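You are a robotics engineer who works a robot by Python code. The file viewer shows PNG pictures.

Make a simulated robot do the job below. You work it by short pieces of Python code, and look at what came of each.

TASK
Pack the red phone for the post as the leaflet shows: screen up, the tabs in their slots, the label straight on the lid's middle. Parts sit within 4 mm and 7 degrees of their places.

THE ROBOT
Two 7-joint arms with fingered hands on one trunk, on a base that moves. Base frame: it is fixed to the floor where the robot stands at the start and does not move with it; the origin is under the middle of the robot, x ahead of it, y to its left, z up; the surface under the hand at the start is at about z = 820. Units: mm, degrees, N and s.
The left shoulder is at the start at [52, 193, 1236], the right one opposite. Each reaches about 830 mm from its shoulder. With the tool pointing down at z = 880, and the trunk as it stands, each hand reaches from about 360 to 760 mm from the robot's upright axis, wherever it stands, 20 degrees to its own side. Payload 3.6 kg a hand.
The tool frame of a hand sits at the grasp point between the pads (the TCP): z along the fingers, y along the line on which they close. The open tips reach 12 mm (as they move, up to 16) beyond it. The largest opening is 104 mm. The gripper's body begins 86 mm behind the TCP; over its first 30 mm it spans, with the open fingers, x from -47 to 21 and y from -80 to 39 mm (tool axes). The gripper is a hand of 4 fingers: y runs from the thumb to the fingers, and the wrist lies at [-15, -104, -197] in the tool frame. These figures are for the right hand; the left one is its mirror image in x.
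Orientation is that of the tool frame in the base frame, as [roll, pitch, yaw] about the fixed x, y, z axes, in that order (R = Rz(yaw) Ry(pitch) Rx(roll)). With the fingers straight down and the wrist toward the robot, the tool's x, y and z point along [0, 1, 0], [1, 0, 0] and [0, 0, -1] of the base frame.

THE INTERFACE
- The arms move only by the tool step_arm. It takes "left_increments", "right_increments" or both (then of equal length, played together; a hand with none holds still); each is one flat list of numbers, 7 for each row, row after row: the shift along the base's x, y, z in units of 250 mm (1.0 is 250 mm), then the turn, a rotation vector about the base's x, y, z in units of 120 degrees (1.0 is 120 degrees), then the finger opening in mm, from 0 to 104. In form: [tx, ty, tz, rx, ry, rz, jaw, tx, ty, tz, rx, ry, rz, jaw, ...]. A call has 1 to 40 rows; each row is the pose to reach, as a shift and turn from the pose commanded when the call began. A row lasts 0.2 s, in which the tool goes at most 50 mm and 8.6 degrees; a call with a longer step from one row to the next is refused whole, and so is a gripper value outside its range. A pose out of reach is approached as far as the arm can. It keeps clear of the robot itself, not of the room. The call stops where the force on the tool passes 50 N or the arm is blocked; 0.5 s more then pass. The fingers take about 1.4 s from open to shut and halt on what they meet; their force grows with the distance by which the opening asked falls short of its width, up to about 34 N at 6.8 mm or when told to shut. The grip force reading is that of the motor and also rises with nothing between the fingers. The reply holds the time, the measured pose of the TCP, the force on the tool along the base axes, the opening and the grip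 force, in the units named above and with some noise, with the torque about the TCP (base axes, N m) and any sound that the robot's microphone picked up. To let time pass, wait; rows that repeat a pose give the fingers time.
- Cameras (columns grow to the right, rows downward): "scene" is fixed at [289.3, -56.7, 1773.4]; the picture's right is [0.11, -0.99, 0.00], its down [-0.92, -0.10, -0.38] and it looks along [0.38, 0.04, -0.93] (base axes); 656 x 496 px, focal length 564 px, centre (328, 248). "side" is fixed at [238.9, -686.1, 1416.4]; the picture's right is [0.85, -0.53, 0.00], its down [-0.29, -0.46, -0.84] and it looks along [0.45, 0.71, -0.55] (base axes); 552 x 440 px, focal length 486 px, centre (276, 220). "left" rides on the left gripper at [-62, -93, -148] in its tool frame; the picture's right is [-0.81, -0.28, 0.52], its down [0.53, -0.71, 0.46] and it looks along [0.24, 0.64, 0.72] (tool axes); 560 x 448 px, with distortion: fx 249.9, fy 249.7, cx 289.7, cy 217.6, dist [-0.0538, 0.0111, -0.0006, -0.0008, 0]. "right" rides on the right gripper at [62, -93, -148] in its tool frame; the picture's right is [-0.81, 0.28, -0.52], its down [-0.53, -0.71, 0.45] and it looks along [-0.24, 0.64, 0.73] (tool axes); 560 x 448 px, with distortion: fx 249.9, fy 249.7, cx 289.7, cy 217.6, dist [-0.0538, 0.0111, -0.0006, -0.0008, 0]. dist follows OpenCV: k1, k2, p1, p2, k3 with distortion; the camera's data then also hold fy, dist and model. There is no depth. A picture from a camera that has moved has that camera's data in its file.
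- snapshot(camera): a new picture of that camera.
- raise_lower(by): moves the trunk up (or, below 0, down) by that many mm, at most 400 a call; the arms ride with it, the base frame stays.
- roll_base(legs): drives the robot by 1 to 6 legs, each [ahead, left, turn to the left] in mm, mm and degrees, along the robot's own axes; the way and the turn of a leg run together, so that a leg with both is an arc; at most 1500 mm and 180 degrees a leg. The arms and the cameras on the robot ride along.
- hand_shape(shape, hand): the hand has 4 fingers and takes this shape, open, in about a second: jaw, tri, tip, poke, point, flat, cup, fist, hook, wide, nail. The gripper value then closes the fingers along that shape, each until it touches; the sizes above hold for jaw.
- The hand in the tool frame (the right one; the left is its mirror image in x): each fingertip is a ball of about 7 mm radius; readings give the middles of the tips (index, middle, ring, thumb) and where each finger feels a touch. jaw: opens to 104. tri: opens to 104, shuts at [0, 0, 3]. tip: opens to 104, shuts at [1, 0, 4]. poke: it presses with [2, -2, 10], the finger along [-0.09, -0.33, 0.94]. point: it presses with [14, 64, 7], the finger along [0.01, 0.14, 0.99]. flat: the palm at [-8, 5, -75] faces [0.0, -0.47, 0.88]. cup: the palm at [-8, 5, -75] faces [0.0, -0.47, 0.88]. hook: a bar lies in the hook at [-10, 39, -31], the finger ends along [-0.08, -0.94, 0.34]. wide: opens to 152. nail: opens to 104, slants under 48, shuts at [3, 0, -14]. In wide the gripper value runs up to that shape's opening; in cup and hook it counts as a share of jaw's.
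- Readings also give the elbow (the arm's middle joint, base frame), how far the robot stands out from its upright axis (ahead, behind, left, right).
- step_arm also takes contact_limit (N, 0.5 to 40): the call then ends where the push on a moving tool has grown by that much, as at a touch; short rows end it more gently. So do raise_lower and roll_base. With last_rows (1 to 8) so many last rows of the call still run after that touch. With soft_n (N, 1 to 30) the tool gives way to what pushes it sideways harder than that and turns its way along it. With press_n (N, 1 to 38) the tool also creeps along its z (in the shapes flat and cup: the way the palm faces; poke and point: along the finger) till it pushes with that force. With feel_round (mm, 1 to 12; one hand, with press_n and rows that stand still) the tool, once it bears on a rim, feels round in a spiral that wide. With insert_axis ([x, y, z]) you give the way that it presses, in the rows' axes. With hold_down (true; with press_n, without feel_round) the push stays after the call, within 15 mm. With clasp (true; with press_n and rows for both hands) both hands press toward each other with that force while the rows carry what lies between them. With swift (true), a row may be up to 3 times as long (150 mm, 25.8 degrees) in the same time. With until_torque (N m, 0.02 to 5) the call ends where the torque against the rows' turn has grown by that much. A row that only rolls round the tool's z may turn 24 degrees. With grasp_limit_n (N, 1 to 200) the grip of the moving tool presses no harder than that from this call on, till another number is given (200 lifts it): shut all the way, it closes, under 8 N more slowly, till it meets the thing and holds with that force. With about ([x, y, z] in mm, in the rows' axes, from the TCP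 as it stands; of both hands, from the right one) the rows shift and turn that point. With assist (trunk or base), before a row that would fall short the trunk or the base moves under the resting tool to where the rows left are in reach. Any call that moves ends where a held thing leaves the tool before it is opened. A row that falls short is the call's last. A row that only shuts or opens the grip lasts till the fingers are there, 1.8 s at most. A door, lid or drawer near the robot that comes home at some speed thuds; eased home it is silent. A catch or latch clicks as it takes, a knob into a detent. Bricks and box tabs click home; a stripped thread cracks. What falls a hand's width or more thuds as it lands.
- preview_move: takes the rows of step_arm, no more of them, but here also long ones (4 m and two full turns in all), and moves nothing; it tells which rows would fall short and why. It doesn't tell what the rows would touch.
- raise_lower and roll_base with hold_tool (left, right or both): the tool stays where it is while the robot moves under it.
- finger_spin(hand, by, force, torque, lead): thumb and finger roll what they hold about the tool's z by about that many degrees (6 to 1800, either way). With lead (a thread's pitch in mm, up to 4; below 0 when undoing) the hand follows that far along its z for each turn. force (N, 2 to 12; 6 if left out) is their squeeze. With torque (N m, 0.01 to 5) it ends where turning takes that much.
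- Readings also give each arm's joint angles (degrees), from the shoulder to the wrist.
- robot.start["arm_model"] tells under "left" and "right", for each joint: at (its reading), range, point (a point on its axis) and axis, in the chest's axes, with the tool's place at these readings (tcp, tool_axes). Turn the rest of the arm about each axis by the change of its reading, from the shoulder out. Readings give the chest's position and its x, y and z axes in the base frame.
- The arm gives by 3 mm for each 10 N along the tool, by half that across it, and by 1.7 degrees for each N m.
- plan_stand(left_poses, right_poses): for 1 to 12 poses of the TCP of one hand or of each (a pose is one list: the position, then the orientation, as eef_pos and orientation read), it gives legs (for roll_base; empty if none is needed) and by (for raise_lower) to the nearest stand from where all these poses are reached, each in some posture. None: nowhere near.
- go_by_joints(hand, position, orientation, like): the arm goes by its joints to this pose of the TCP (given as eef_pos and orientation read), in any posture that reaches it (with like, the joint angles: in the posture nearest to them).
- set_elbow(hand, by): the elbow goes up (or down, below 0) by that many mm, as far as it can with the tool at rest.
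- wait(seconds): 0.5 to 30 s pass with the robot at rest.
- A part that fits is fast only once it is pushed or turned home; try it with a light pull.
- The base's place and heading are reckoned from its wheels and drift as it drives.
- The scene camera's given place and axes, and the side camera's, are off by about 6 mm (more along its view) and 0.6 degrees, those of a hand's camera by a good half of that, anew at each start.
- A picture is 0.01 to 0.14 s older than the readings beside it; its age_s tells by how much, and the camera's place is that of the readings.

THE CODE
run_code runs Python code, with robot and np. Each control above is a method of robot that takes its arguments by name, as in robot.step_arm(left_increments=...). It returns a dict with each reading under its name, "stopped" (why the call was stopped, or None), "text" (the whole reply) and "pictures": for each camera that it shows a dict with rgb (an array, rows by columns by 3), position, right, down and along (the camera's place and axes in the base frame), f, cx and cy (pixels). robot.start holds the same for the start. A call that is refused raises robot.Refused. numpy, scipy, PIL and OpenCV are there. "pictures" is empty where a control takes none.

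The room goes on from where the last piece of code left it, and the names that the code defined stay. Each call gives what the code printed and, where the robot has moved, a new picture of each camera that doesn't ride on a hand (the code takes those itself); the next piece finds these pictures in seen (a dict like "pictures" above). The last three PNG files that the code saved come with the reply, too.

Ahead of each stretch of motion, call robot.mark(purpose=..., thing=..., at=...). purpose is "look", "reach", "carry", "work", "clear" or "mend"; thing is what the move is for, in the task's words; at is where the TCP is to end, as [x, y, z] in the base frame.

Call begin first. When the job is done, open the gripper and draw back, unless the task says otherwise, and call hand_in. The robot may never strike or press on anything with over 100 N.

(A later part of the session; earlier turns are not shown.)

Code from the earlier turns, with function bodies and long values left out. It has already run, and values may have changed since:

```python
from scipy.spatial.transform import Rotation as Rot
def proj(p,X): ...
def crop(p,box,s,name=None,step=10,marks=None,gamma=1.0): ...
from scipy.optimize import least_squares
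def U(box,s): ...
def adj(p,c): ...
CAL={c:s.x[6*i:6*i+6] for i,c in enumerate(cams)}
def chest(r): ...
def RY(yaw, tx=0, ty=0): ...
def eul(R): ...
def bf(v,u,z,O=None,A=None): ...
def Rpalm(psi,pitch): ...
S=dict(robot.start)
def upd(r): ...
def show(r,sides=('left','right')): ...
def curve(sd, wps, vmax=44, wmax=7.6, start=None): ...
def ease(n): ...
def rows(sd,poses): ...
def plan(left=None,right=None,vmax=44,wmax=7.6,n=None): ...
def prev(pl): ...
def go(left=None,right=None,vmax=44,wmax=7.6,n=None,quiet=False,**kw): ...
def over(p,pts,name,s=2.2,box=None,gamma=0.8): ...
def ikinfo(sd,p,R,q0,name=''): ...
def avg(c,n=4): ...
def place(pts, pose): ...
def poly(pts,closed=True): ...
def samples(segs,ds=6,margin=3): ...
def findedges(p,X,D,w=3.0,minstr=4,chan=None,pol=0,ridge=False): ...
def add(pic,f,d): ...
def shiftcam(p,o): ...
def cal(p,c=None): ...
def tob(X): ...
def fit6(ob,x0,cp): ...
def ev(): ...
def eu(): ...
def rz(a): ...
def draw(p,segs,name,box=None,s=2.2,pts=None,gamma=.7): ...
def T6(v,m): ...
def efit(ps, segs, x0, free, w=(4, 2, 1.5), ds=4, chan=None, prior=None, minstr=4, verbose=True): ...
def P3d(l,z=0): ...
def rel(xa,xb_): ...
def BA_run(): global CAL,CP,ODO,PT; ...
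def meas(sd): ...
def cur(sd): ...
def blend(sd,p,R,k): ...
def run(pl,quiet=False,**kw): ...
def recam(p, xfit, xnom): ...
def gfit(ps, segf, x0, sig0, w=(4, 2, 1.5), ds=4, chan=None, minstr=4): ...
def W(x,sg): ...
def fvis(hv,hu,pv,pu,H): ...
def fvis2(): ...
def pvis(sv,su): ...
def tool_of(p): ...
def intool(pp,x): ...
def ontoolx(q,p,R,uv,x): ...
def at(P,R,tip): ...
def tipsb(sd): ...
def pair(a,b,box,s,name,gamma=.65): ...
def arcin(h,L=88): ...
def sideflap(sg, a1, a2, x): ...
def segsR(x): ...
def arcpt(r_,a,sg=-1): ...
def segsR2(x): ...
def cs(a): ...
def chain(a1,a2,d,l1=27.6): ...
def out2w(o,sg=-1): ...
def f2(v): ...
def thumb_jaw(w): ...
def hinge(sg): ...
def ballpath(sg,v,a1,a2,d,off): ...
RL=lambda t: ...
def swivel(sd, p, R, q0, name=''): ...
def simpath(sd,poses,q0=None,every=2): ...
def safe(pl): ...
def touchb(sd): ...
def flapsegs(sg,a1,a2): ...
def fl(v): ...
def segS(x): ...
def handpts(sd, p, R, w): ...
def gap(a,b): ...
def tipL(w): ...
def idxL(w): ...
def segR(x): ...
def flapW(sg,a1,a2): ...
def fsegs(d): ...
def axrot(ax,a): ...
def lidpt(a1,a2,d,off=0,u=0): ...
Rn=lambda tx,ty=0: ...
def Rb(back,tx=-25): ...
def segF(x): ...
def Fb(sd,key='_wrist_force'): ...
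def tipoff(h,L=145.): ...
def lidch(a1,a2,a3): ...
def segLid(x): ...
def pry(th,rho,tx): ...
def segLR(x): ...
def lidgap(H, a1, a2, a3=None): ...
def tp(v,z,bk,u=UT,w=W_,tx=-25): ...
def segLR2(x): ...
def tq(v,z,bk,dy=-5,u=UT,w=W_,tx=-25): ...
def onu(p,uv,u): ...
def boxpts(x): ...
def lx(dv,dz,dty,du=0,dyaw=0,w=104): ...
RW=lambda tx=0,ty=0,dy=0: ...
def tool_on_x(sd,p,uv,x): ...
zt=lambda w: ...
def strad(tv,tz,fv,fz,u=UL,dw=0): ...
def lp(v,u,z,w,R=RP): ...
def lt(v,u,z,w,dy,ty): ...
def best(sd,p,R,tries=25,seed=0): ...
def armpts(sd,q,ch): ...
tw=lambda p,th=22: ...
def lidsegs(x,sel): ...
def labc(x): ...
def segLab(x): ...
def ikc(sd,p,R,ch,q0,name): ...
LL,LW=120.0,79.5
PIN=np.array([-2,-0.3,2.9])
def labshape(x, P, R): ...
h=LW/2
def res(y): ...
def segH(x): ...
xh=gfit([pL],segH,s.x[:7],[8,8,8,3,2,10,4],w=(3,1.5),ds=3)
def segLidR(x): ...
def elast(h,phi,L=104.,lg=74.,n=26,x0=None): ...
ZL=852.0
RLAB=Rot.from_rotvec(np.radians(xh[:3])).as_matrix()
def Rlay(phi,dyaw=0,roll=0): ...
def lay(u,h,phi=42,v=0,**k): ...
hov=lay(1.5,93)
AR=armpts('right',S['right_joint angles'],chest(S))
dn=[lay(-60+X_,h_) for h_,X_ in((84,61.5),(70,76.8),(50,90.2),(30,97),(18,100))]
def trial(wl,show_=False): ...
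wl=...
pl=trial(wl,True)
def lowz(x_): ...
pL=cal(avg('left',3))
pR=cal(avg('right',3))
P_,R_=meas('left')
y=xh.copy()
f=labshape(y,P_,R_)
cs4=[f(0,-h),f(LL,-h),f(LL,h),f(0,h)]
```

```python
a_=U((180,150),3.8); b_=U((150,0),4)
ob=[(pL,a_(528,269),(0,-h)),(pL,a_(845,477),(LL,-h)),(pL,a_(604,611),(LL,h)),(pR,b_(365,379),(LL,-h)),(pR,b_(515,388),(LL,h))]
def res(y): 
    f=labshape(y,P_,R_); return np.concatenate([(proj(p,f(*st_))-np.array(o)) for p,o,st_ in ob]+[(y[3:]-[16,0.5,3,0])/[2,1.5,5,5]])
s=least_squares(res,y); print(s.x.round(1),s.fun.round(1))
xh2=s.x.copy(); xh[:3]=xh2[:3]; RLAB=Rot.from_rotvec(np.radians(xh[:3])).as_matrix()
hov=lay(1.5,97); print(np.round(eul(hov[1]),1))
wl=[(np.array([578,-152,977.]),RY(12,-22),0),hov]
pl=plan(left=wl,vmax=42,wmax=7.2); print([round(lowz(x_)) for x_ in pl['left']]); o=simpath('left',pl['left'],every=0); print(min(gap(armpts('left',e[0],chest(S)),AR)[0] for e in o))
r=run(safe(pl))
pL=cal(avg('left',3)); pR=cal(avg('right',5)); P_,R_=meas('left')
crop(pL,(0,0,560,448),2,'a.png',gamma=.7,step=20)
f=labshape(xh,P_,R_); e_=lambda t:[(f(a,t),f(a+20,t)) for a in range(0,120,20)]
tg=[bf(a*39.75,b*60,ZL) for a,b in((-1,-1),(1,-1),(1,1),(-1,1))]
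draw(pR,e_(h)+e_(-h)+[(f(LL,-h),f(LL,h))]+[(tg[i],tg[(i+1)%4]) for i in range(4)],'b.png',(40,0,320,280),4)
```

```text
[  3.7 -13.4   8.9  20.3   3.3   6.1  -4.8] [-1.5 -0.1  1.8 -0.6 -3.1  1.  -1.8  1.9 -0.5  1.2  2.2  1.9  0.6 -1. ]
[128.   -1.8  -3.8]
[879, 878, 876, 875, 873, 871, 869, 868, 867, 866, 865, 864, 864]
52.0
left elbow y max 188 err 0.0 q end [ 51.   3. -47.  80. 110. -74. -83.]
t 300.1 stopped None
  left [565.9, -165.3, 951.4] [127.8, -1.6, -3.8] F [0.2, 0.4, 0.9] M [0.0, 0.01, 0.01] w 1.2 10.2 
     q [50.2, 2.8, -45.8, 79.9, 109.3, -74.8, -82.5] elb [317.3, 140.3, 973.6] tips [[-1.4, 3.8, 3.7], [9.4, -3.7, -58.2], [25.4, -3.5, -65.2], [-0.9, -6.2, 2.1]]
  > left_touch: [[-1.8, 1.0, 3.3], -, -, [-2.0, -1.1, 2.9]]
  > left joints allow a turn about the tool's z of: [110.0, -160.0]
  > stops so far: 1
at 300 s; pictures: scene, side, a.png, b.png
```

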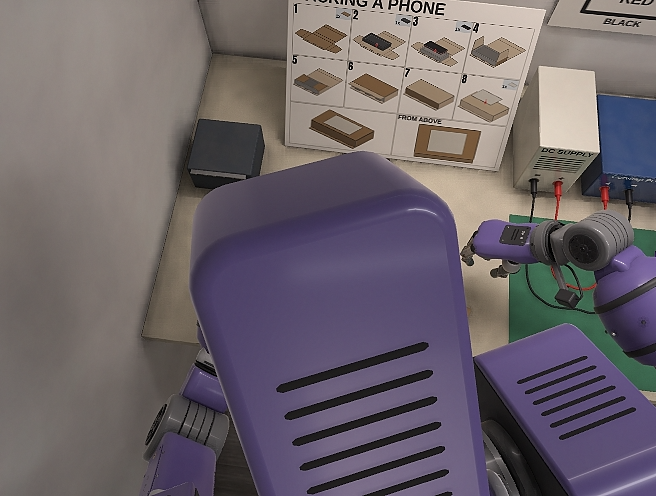

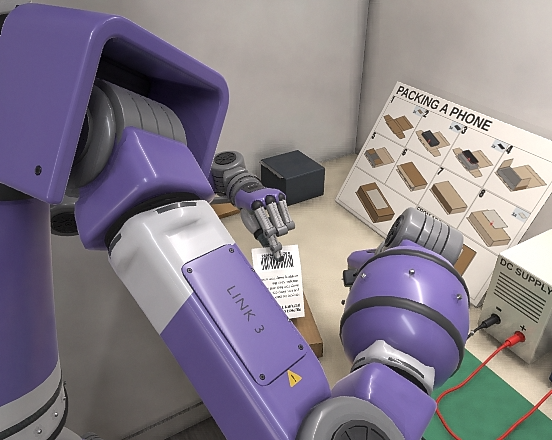

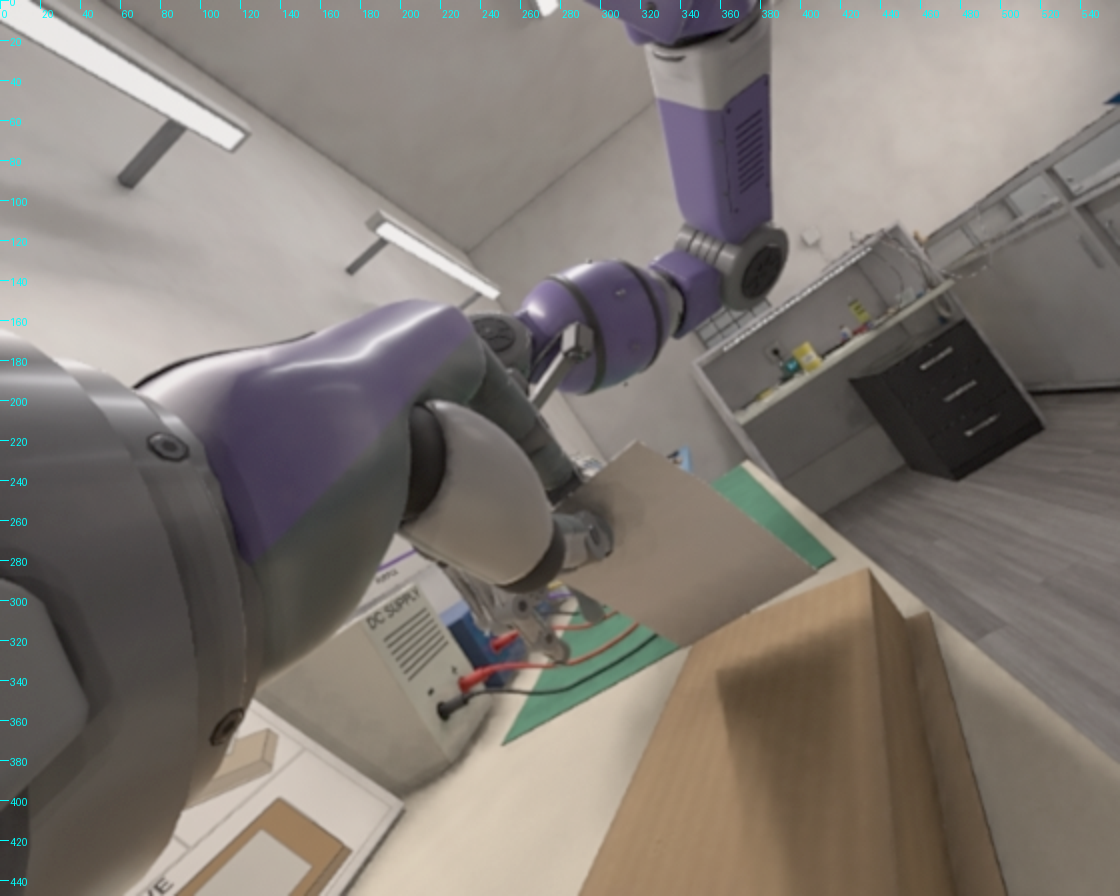

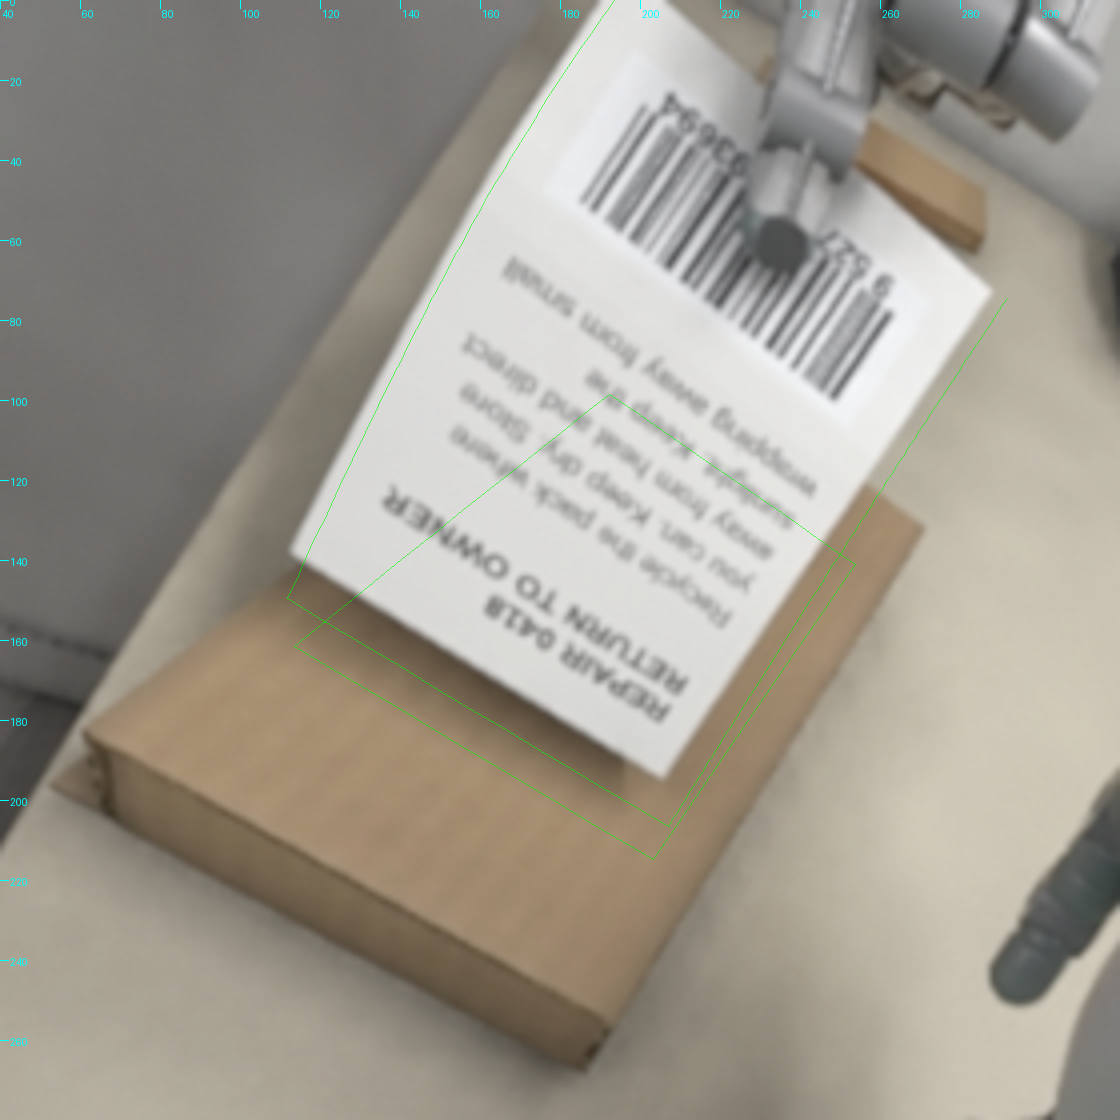

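```python
import inspect
pL=cal(avg('left',6)); pR=cal(avg('right',6)); pS=cal(avg('side',6))
P_,R_=meas('left'); h=LW/2
def outline(x,P,R,n=6):
    f=labshape(x,P,R); e=lambda t:[(f(a,t),f(b,t)) for a,b in zip(np.linspace(0,LL,n+1)[:-1],np.linspace(0,LL,n+1)[1:])]
    return e(-h)+e(h)+[(f(LL,-h),f(LL,h)),(f(0,-h),f(0,h))]
draw(pL,outline(xh,P_,R_),'a.png',box=(200,100,500,400),s=3.2)
draw(pR,outline(xh,P_,R_),'b.png',box=(40,0,400,300),s=3)
crop(pS,(150,60,450,330),3.2,'c.png',step=20,gamma=.8)
```

```text
at 300 s; pictures: a.png, b.png, c.png
```

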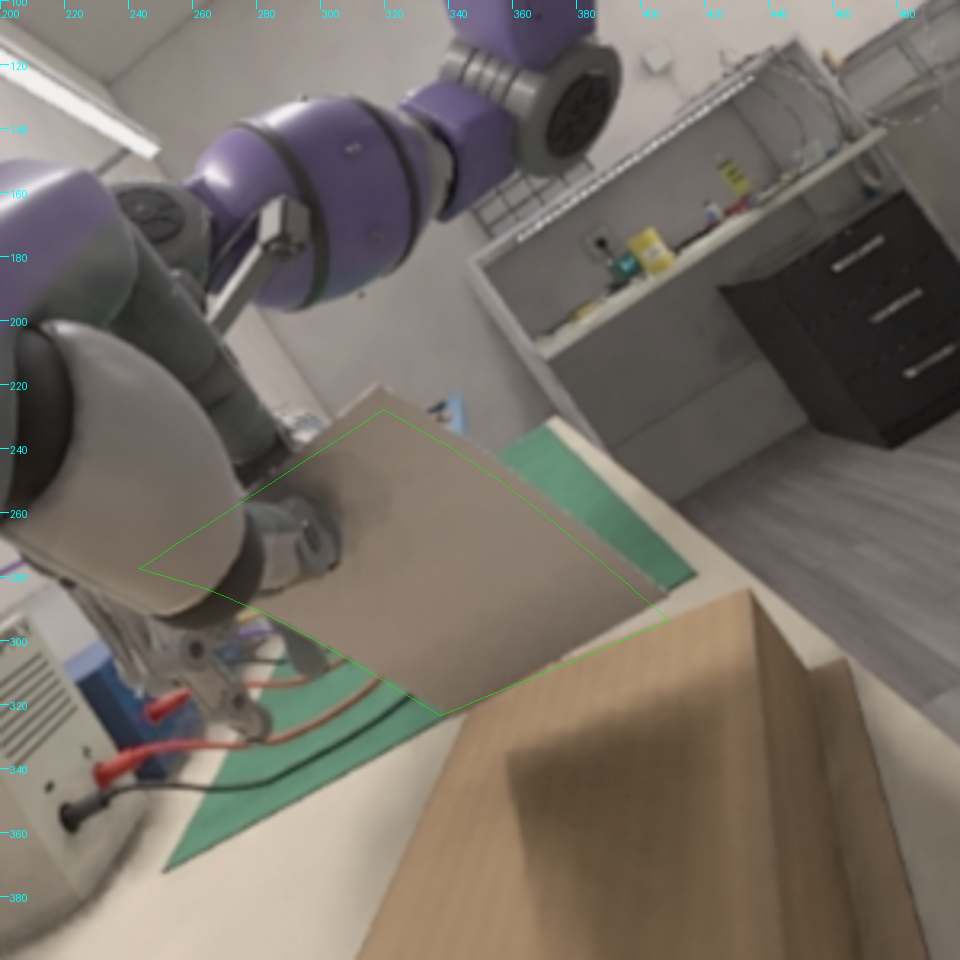

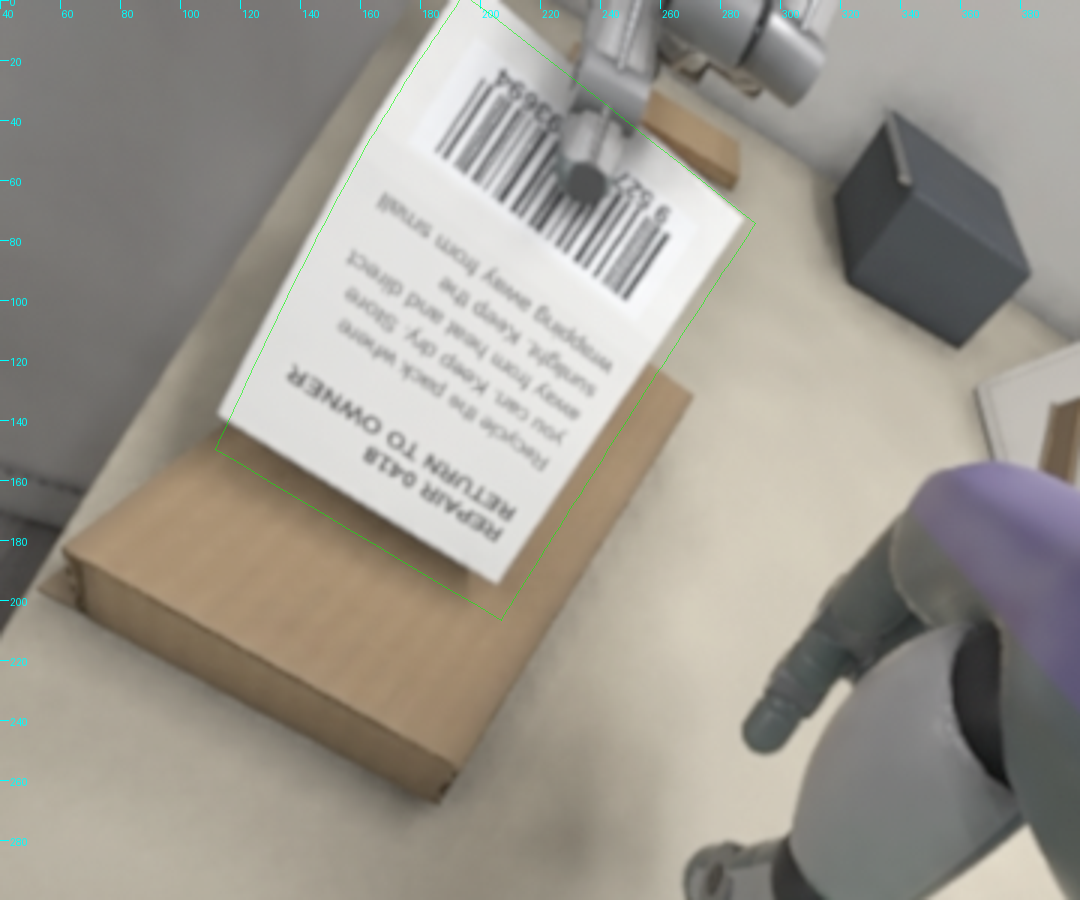

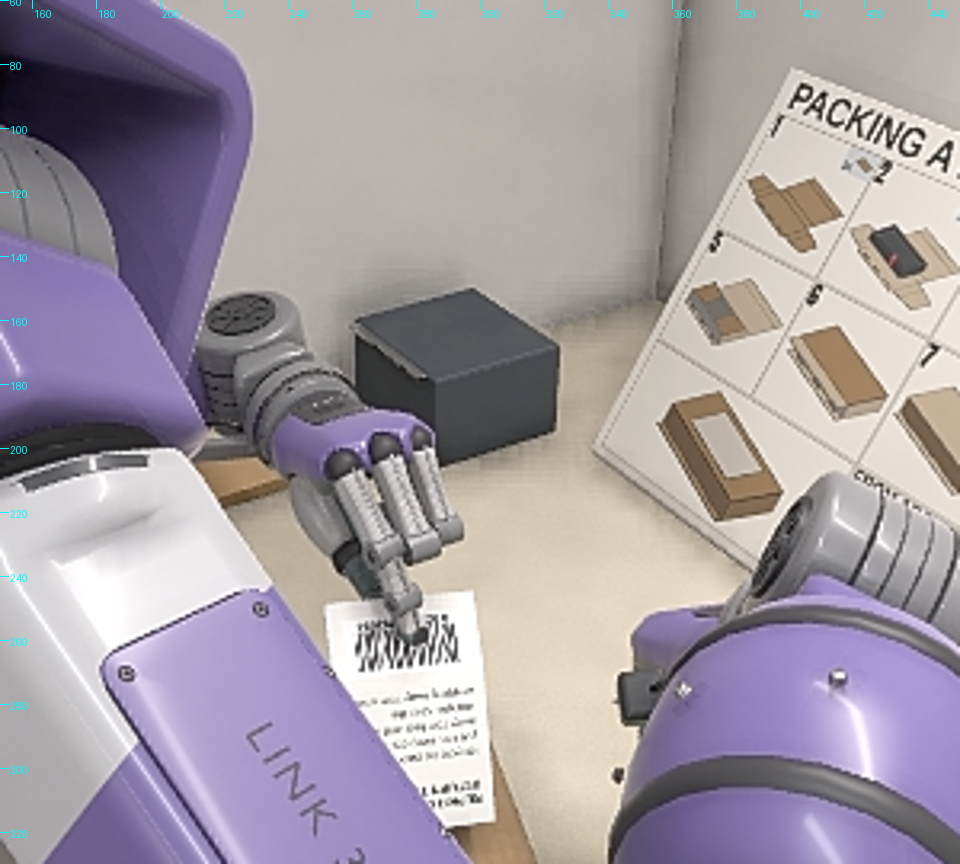

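```python
print(CAL)
hv,hu=51.8,95.8
def lidsegs(): 
    f=lambda v,u: bf(v,u,ZL); return [(f(hv,-hu),f(hv,hu)),(f(-hv,hu),f(hv,hu)),(f(-hv,-hu),f(-hv,hu)),(f(-hv,-hu),f(hv,-hu))]
cL=[((319,220),(0,-h)),((409,285),(LL,-h)),((339,325),(LL,h))]
cR=[((112.3,137.8),(LL,-h)),((206.3,194.5),(LL,h)),((288,72.5),(0,h))]
def f0(x):
    f=labshape(x,P_,R_)
    return np.concatenate([proj(pL,f(*st)[None])[0]-uv for uv,st in cL]+[proj(pR,f(*st)[None])[0]-uv for uv,st in cR]+[(x-xh)/np.array([6,6,6,6,6,8,4.])])
o=least_squares(f0,xh); x1=o.x; print(x1.round(1),f0(x1).round(1))
draw(pL,outline(x1,P_,R_)+lidsegs(),'a.png',box=(220,180,520,448),s=3.4)
draw(pR,outline(x1,P_,R_)+lidsegs(),'b.png',box=(40,0,340,300),s=3.4)
draw(pS,outline(x1,P_,R_)+lidsegs(),'c.png',box=(220,210,360,350),s=7)
```

```text
{'scene': array([ 1.17476115, -1.31083668, -7.28656984, -0.11834935,  0.22470466,
        0.20456499]), 'side': array([ 0.3600694 , -2.28203629,  5.88915274, -0.01373909, -0.18360798,
        0.07329777]), 'left': array([ 0.04264635,  1.87058114, -2.62131674,  0.05584496, -0.05031841,
        0.03483634]), 'right': array([ 0.76292977, -0.05733656, -4.51768907, -0.03732781, -0.25648092,
        0.26896166])}
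[ -8.4 -12.1  -1.7  21.7   3.1  34.9   3. ] [-0.8  0.4 -0.2  1.7 -0.6  0.8 -2.7 -0.8  0.7  1.7  0.5 -1.4 -2.   0.2
 -1.8  0.9  0.4  2.4  1. ]
at 300 s; pictures: a.png, b.png, c.png
```

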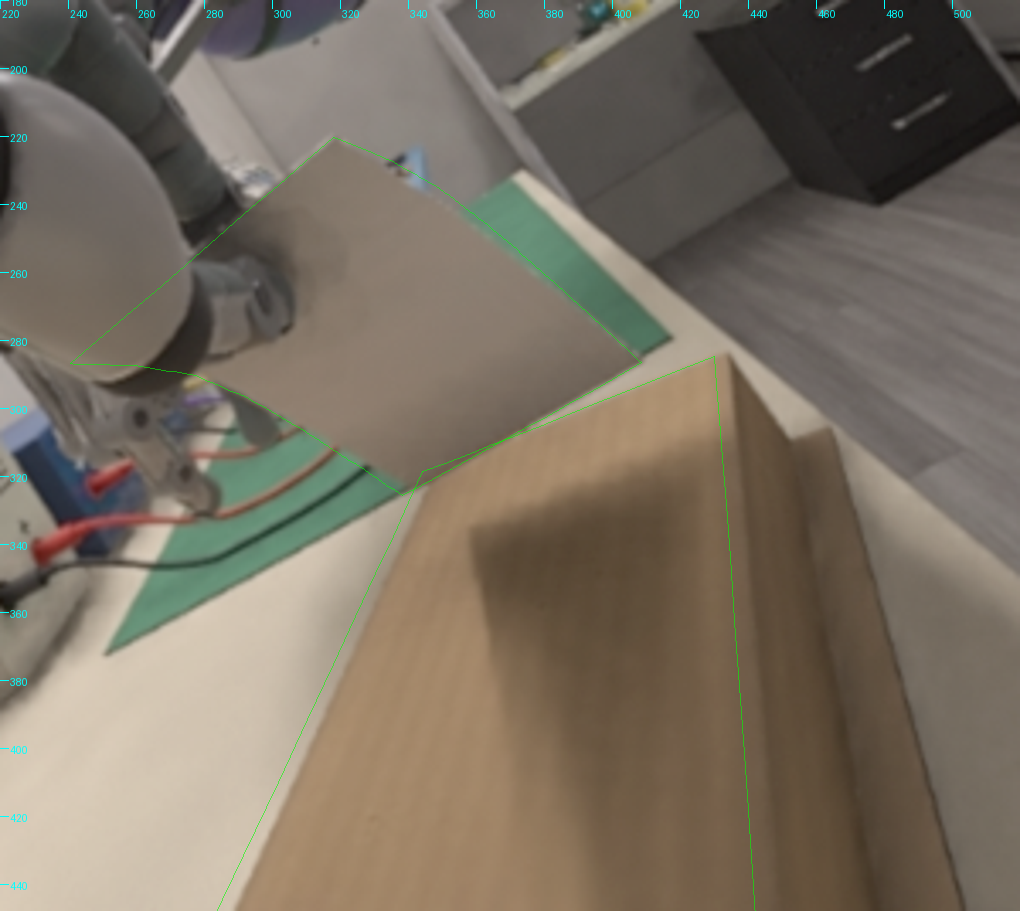

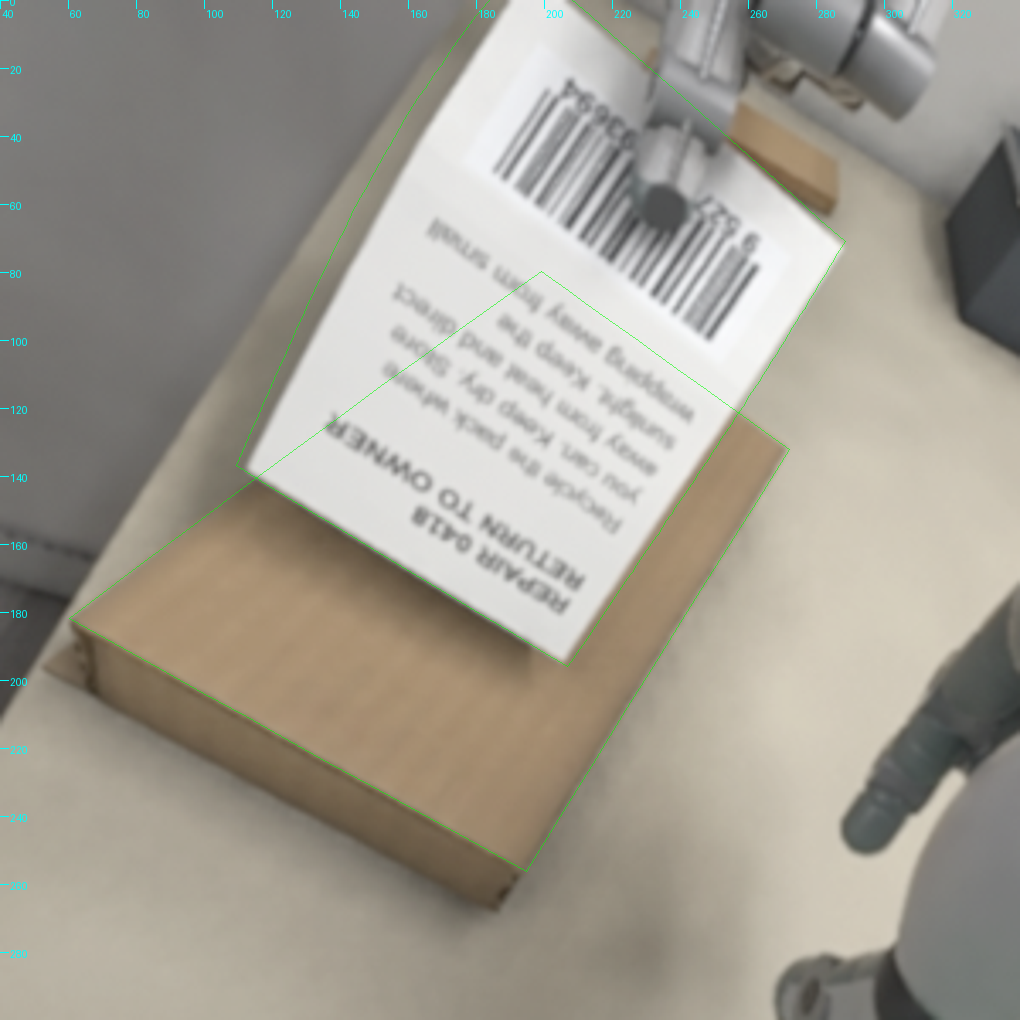

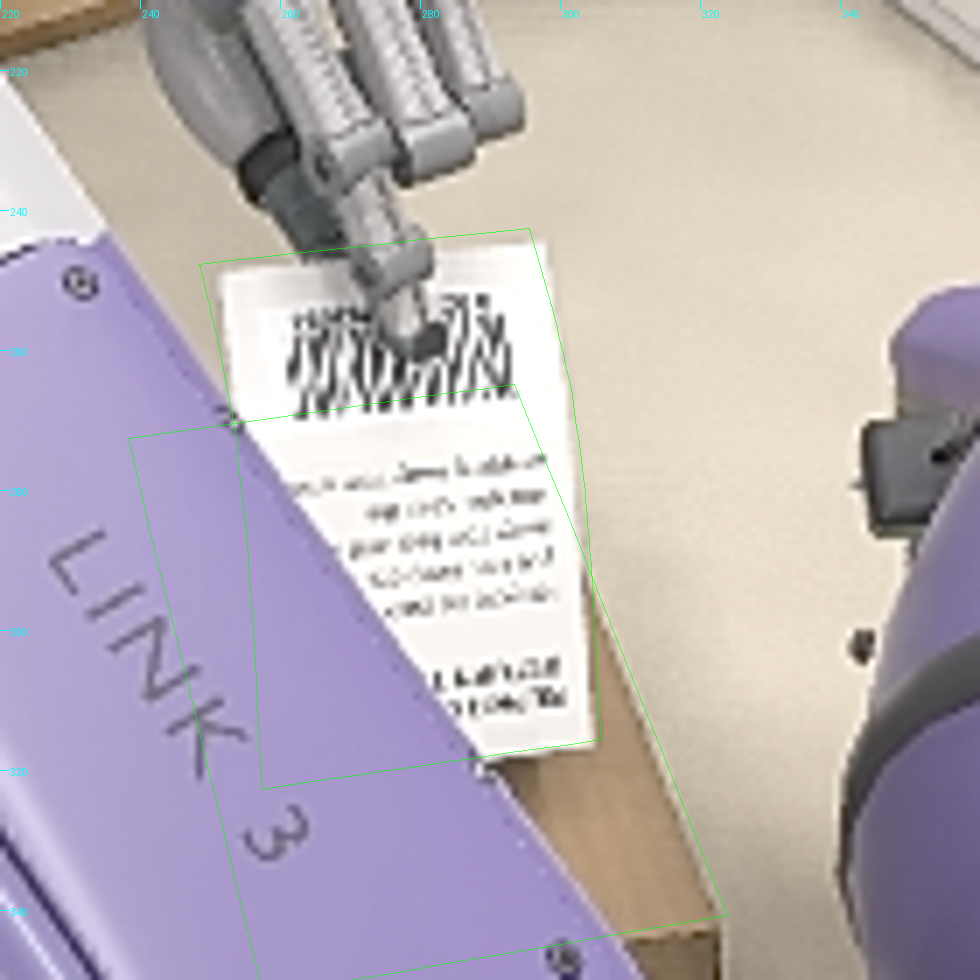

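```python
def edgefit(cams,segf,x0,sig0,w=(5,3,2,1.5),ds=3,minstr=3,chan=None,verbose=True):
    # cams(x)->list of pics ; segf(x)->list of seg lists
    x=np.array(x0,float); x0=x.copy(); sig0=np.array(sig0,float); free=np.where(sig0>0)[0]
    ns=[[max(2,int(np.linalg.norm(np.array(b)-a)/ds)) for a,b in sg] for sg in segf(x)]
    def pts(x):
        out=[]
        for sg,nn in zip(segf(x),ns):
            X=[];D=[];I=[]
            for i,((a,b),n) in enumerate(zip(sg,nn)):
                a=np.array(a,float);b=np.array(b,float);L=np.linalg.norm(b-a); t=np.linspace(min(.3,2/L),1-min(.3,2/L),n)
                X.append(a+t[:,None]*(b-a)); D.append(np.tile((b-a)/L,(n,1))); I+=[i]*n
            out.append((np.concatenate(X),np.concatenate(D),np.array(I)))
        return out
    for ww in w:
        E=[findedges(p,X,D,ww,minstr,chan) for p,(X,D,I) in zip(cams(x),pts(x))]
        def f(y):
            z=x.copy(); z[free]=y
            return np.concatenate([(((proj(p,X)-e)*n).sum(1)/0.5)[ok] for p,(X,D,I),(e,n,ok) in zip(cams(z),pts(z),E)]+[(z-x0)[free]/sig0[free]])
        s=least_squares(f,x[free],loss='soft_l1'); x[free]=s.x
    if verbose:
      for p,(X,D,I),(e,n,ok) in zip(cams(x),pts(x),E):
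        r=((proj(p,X)-e)*n).sum(1); print('   seg res',[(int(i),int((ok&(I==i)).sum()),round(float(np.median(r[ok&(I==i)])),1) if (ok&(I==i)).any() else None) for i in np.unique(I)])
    return x
fl=lambda v,u: bf(v,u,ZL)
# left camera onto the lid
cLx=edgefit(lambda x:[adj(pL,x)],lambda x:[[(fl(hv,-hu),fl(hv,20)),(fl(-hv,-hu),fl(-hv,40)),(fl(-hv,-hu),fl(0,-hu))]],[-2,0,0,0,0,0],[2.5,2.5,2.5,.4,.4,.4])
print(cLx.round(2)); pL2=adj(pL,cLx); print('cam shift in lid frame',(tob(pL2['position'])-tob(pL['position'])).round(1))
cSx=edgefit(lambda x:[adj(pS,x)],lambda x:[[(fl(hv,-hu),fl(hv,0)),(fl(20,-hu),fl(hv,-hu))]],[0]*6,[3,3,1,.1,.1,.1])
print(cSx.round(2)); pS2=adj(pS,cSx)
draw(pL2,lidsegs(),'a.png',box=(220,180,520,448),s=3.4)
crop(pR,(90,0,310,220),4.6,'b.png',step=20,gamma=2.2)
crop(pL,(260,200,430,340),6,'c.png',step=20,gamma=.8)
```

```text
seg res [(0, 36, 0.0), (1, 43, -0.0), (2, 16, -0.0)]
[-2.77 -0.11 -0.64 -0.27 -0.31  0.11]
cam shift in lid frame [1.6 1.8 1.6]
   seg res [(0, 31, 0.0), (1, 9, 0.1)]
[ 1.13 -2.2   0.04  0.01 -0.01 -0.03]
at 300 s; pictures: a.png, b.png, c.png
```

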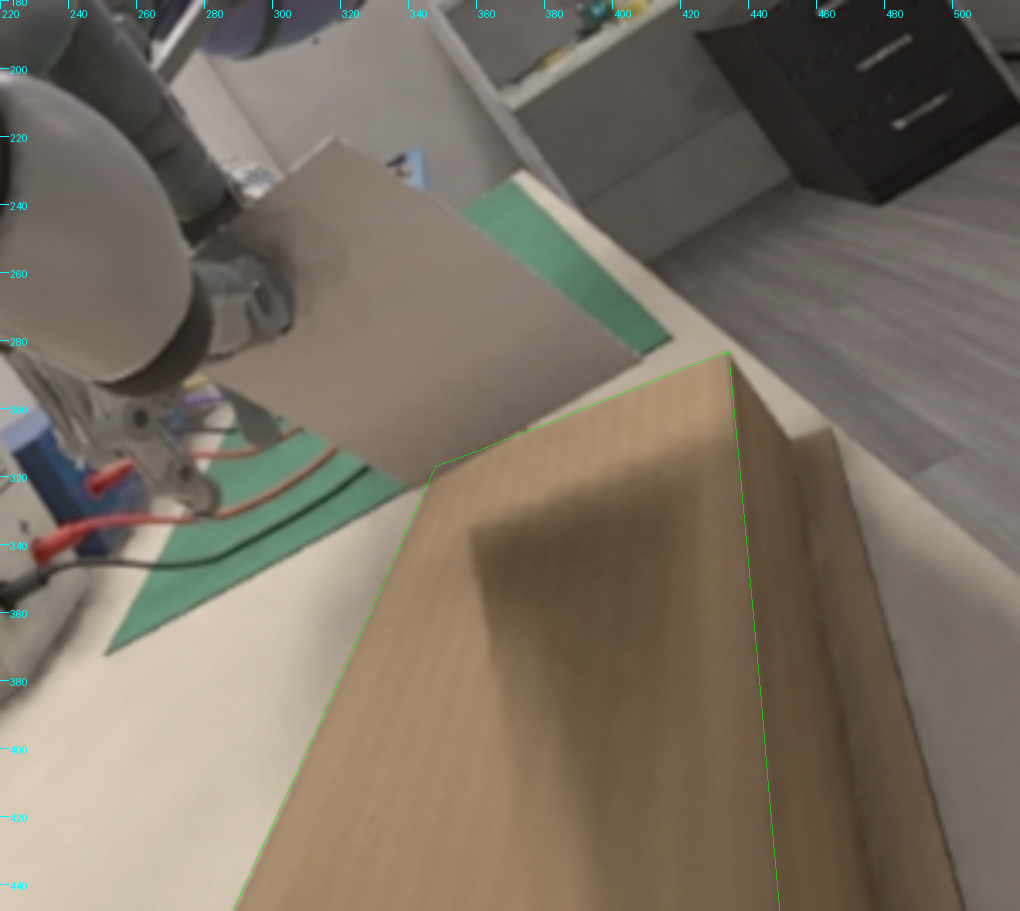

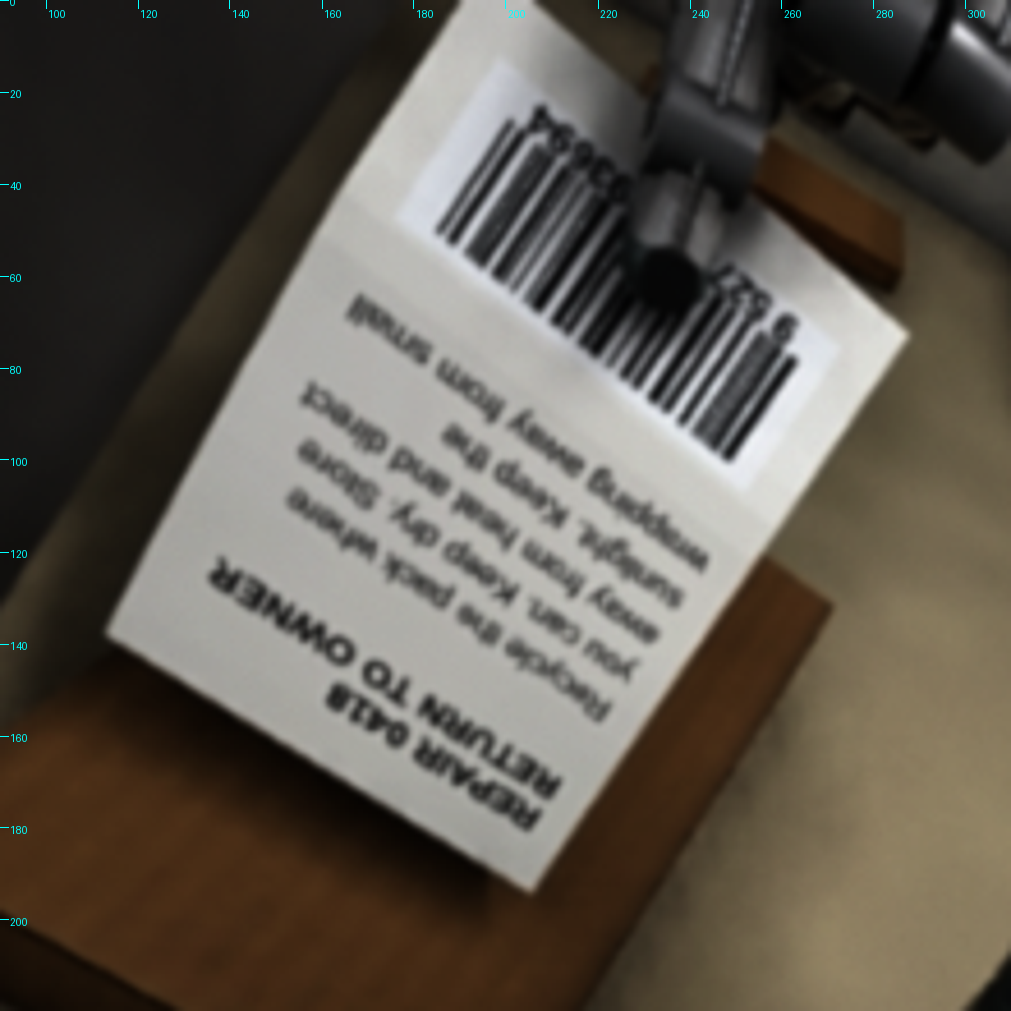

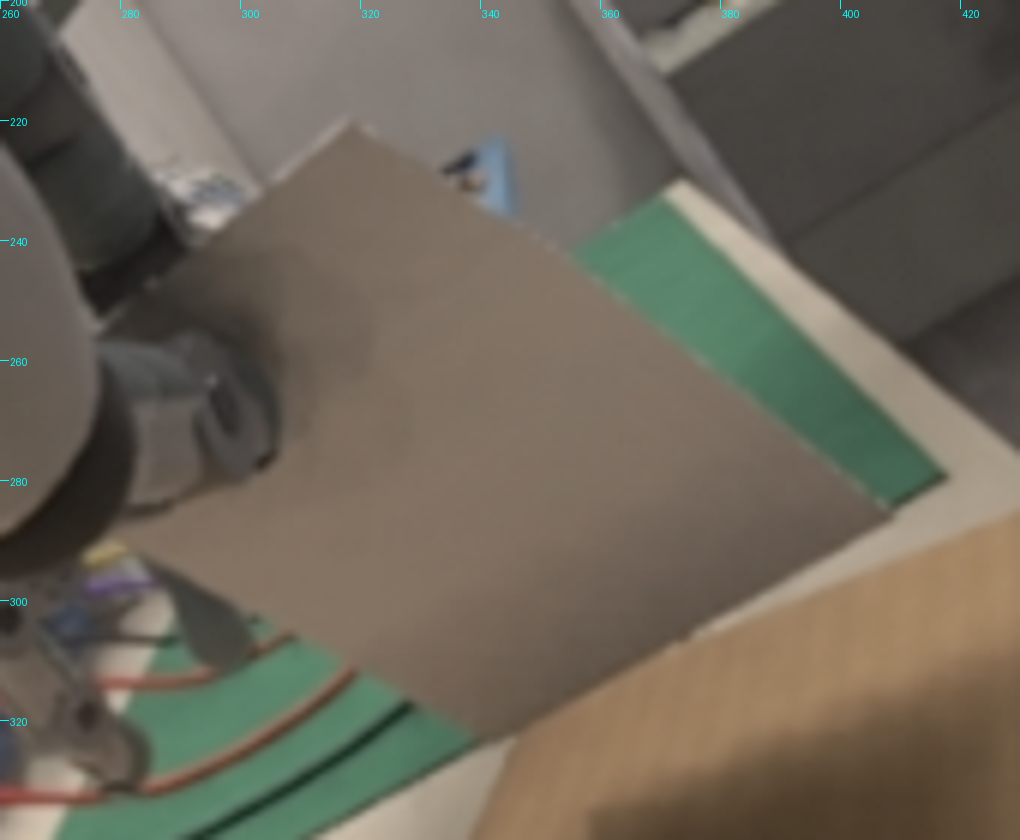

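```python
BL=np.stack([ev(),eu(),[0,0,1.]],1)
def lab3(x):
    # x: v,u,z of the middle of the held edge (lid frame), yaw, roll, three slope angles (deg, down toward -u)
    O=bf(x[0],x[1],x[2]); A=BL@Rot.from_euler('z',x[3],degrees=True).as_matrix()@Rot.from_euler('y',x[4],degrees=True).as_matrix()
    th=np.radians(x[5:8]); uu=np.r_[0,np.cumsum(-40*np.cos(th))]; zz=np.r_[0,np.cumsum(-40*np.sin(th))]; ss=[0,40,80,120]
    return lambda s,t: O+A@np.array([t,np.interp(s,ss,uu),np.interp(s,ss,zz)])
def out3(x):
    f=lab3(x); return [(f(a,t),f(a+40,t)) for t in(-h,h) for a in(0,40,80)]+[(f(s,-h),f(s,h)) for s in(0,40,80,120)]
cS=[((251.3,248.6),(0,-h)),((297.8,244.3),(0,h)),((304.8,316.3),(LL,h))]
def f0(x):
    f=lab3(x)
    return np.concatenate([proj(p,f(*st)[None])[0]-uv for p,c in((pL2,cL),(pR,cR),(pS2,cS)) for uv,st in c]+[[(x[6]-x[7])/10,(x[5]-x[6])/20]])
o=least_squares(f0,[0,15,965,0,0,45,55,58]); x3=o.x; print(x3.round(1),f0(x3).round(1))
def seg3(x):
    f=lab3(x); e=lambda t,a,b:(f(a,t),f(b,t))
    return [[e(-h,0,40),e(-h,40,80),e(-h,80,120),e(h,60,80),e(h,80,120),(f(120,-h),f(120,-5)),(f(0,-h),f(0,-h+15))],
            [e(-h,12,40),e(-h,40,80),e(-h,80,120),e(h,0,40),e(h,40,80),e(h,80,120),(f(120,-h),f(120,h)),(f(0,h-15),f(0,h)),(f(0,-h+8),f(0,-h+20))],
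            [e(-h,0,25),e(h,0,40),e(h,40,80),e(h,80,120),(f(120,10),f(120,h)),(f(0,-h),f(0,-h+15)),(f(0,h-20),f(0,h))]]
x3=edgefit(lambda x:[pL2,pR,pS2],seg3,x3,[10]*8,w=(3,2,1.5)); print(x3.round(1))
f=lab3(x3)
for st in[(0,-h),(0,h),(40,-h),(40,h),(80,0),(120,-h),(120,h)]: print(st,tob(f(*st)).round(1))
print('pin',tob(P_+R_@PIN).round(1)); print(tipsb('left'))
draw(pL2,out3(x3),'a.png',box=(220,180,460,380),s=4); draw(pR,out3(x3),'b.png',box=(90,0,310,220),s=4.4); draw(pS2,out3(x3),'c.png',box=(220,210,360,350),s=6)
```

```text
[-9.000e-01  1.840e+01  9.611e+02  5.700e+00  6.400e+00  2.850e+01
  6.010e+01  6.490e+01] [ 1.4  0.   1.4 -1.   2.   0.5 -1.1 -0.9  3.1  0.9  3.4  0.8 -1.7  0.3
 -0.7 -0.2  0.9 -0.1 -0.5 -1.6]
   seg res [(0, 8, 0.3), (1, 3, 0.3), (2, 13, -0.2), (3, 2, 1.9), (4, 2, 1.0), (5, 11, -0.2), (6, 0, None)]
   seg res [(0, 4, 0.8), (1, 7, 0.4), (2, 13, 0.2), (3, 0, None), (4, 0, None), (5, 0, None), (6, 26, -0.1), (7, 5, -0.1), (8, 3, -0.5)]
   seg res [(0, 5, 1.2), (1, 13, -0.4), (2, 13, -0.7), (3, 13, -0.3), (4, 9, 0.6), (5, 5, 0.1), (6, 6, -0.0)]
[ -1.1  20.3 958.9   5.2   6.1  30.5  68.2  51.3]
(0, -39.75) [-40.5  16.7 963.1]
(0, 39.75) [ 38.2  23.9 954.7]
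(40, -39.75) [-39.5 -17.8 942.9]
(40, 39.75) [ 39.2 -10.6 934.5]
(80, 0) [ -2.7 -29.4 901.8]
(120, -39.75) [-43.1 -58.2 875. ]
(120, 39.75) [ 35.6 -51.  866.5]
pin [5.000e-01 1.300e+00 9.493e+02]
left thumb [5.000e-01 5.700e+00 9.452e+02] index [  1.9  -1.6 952.1]
None
at 300 s; pictures: a.png, b.png, c.png
```

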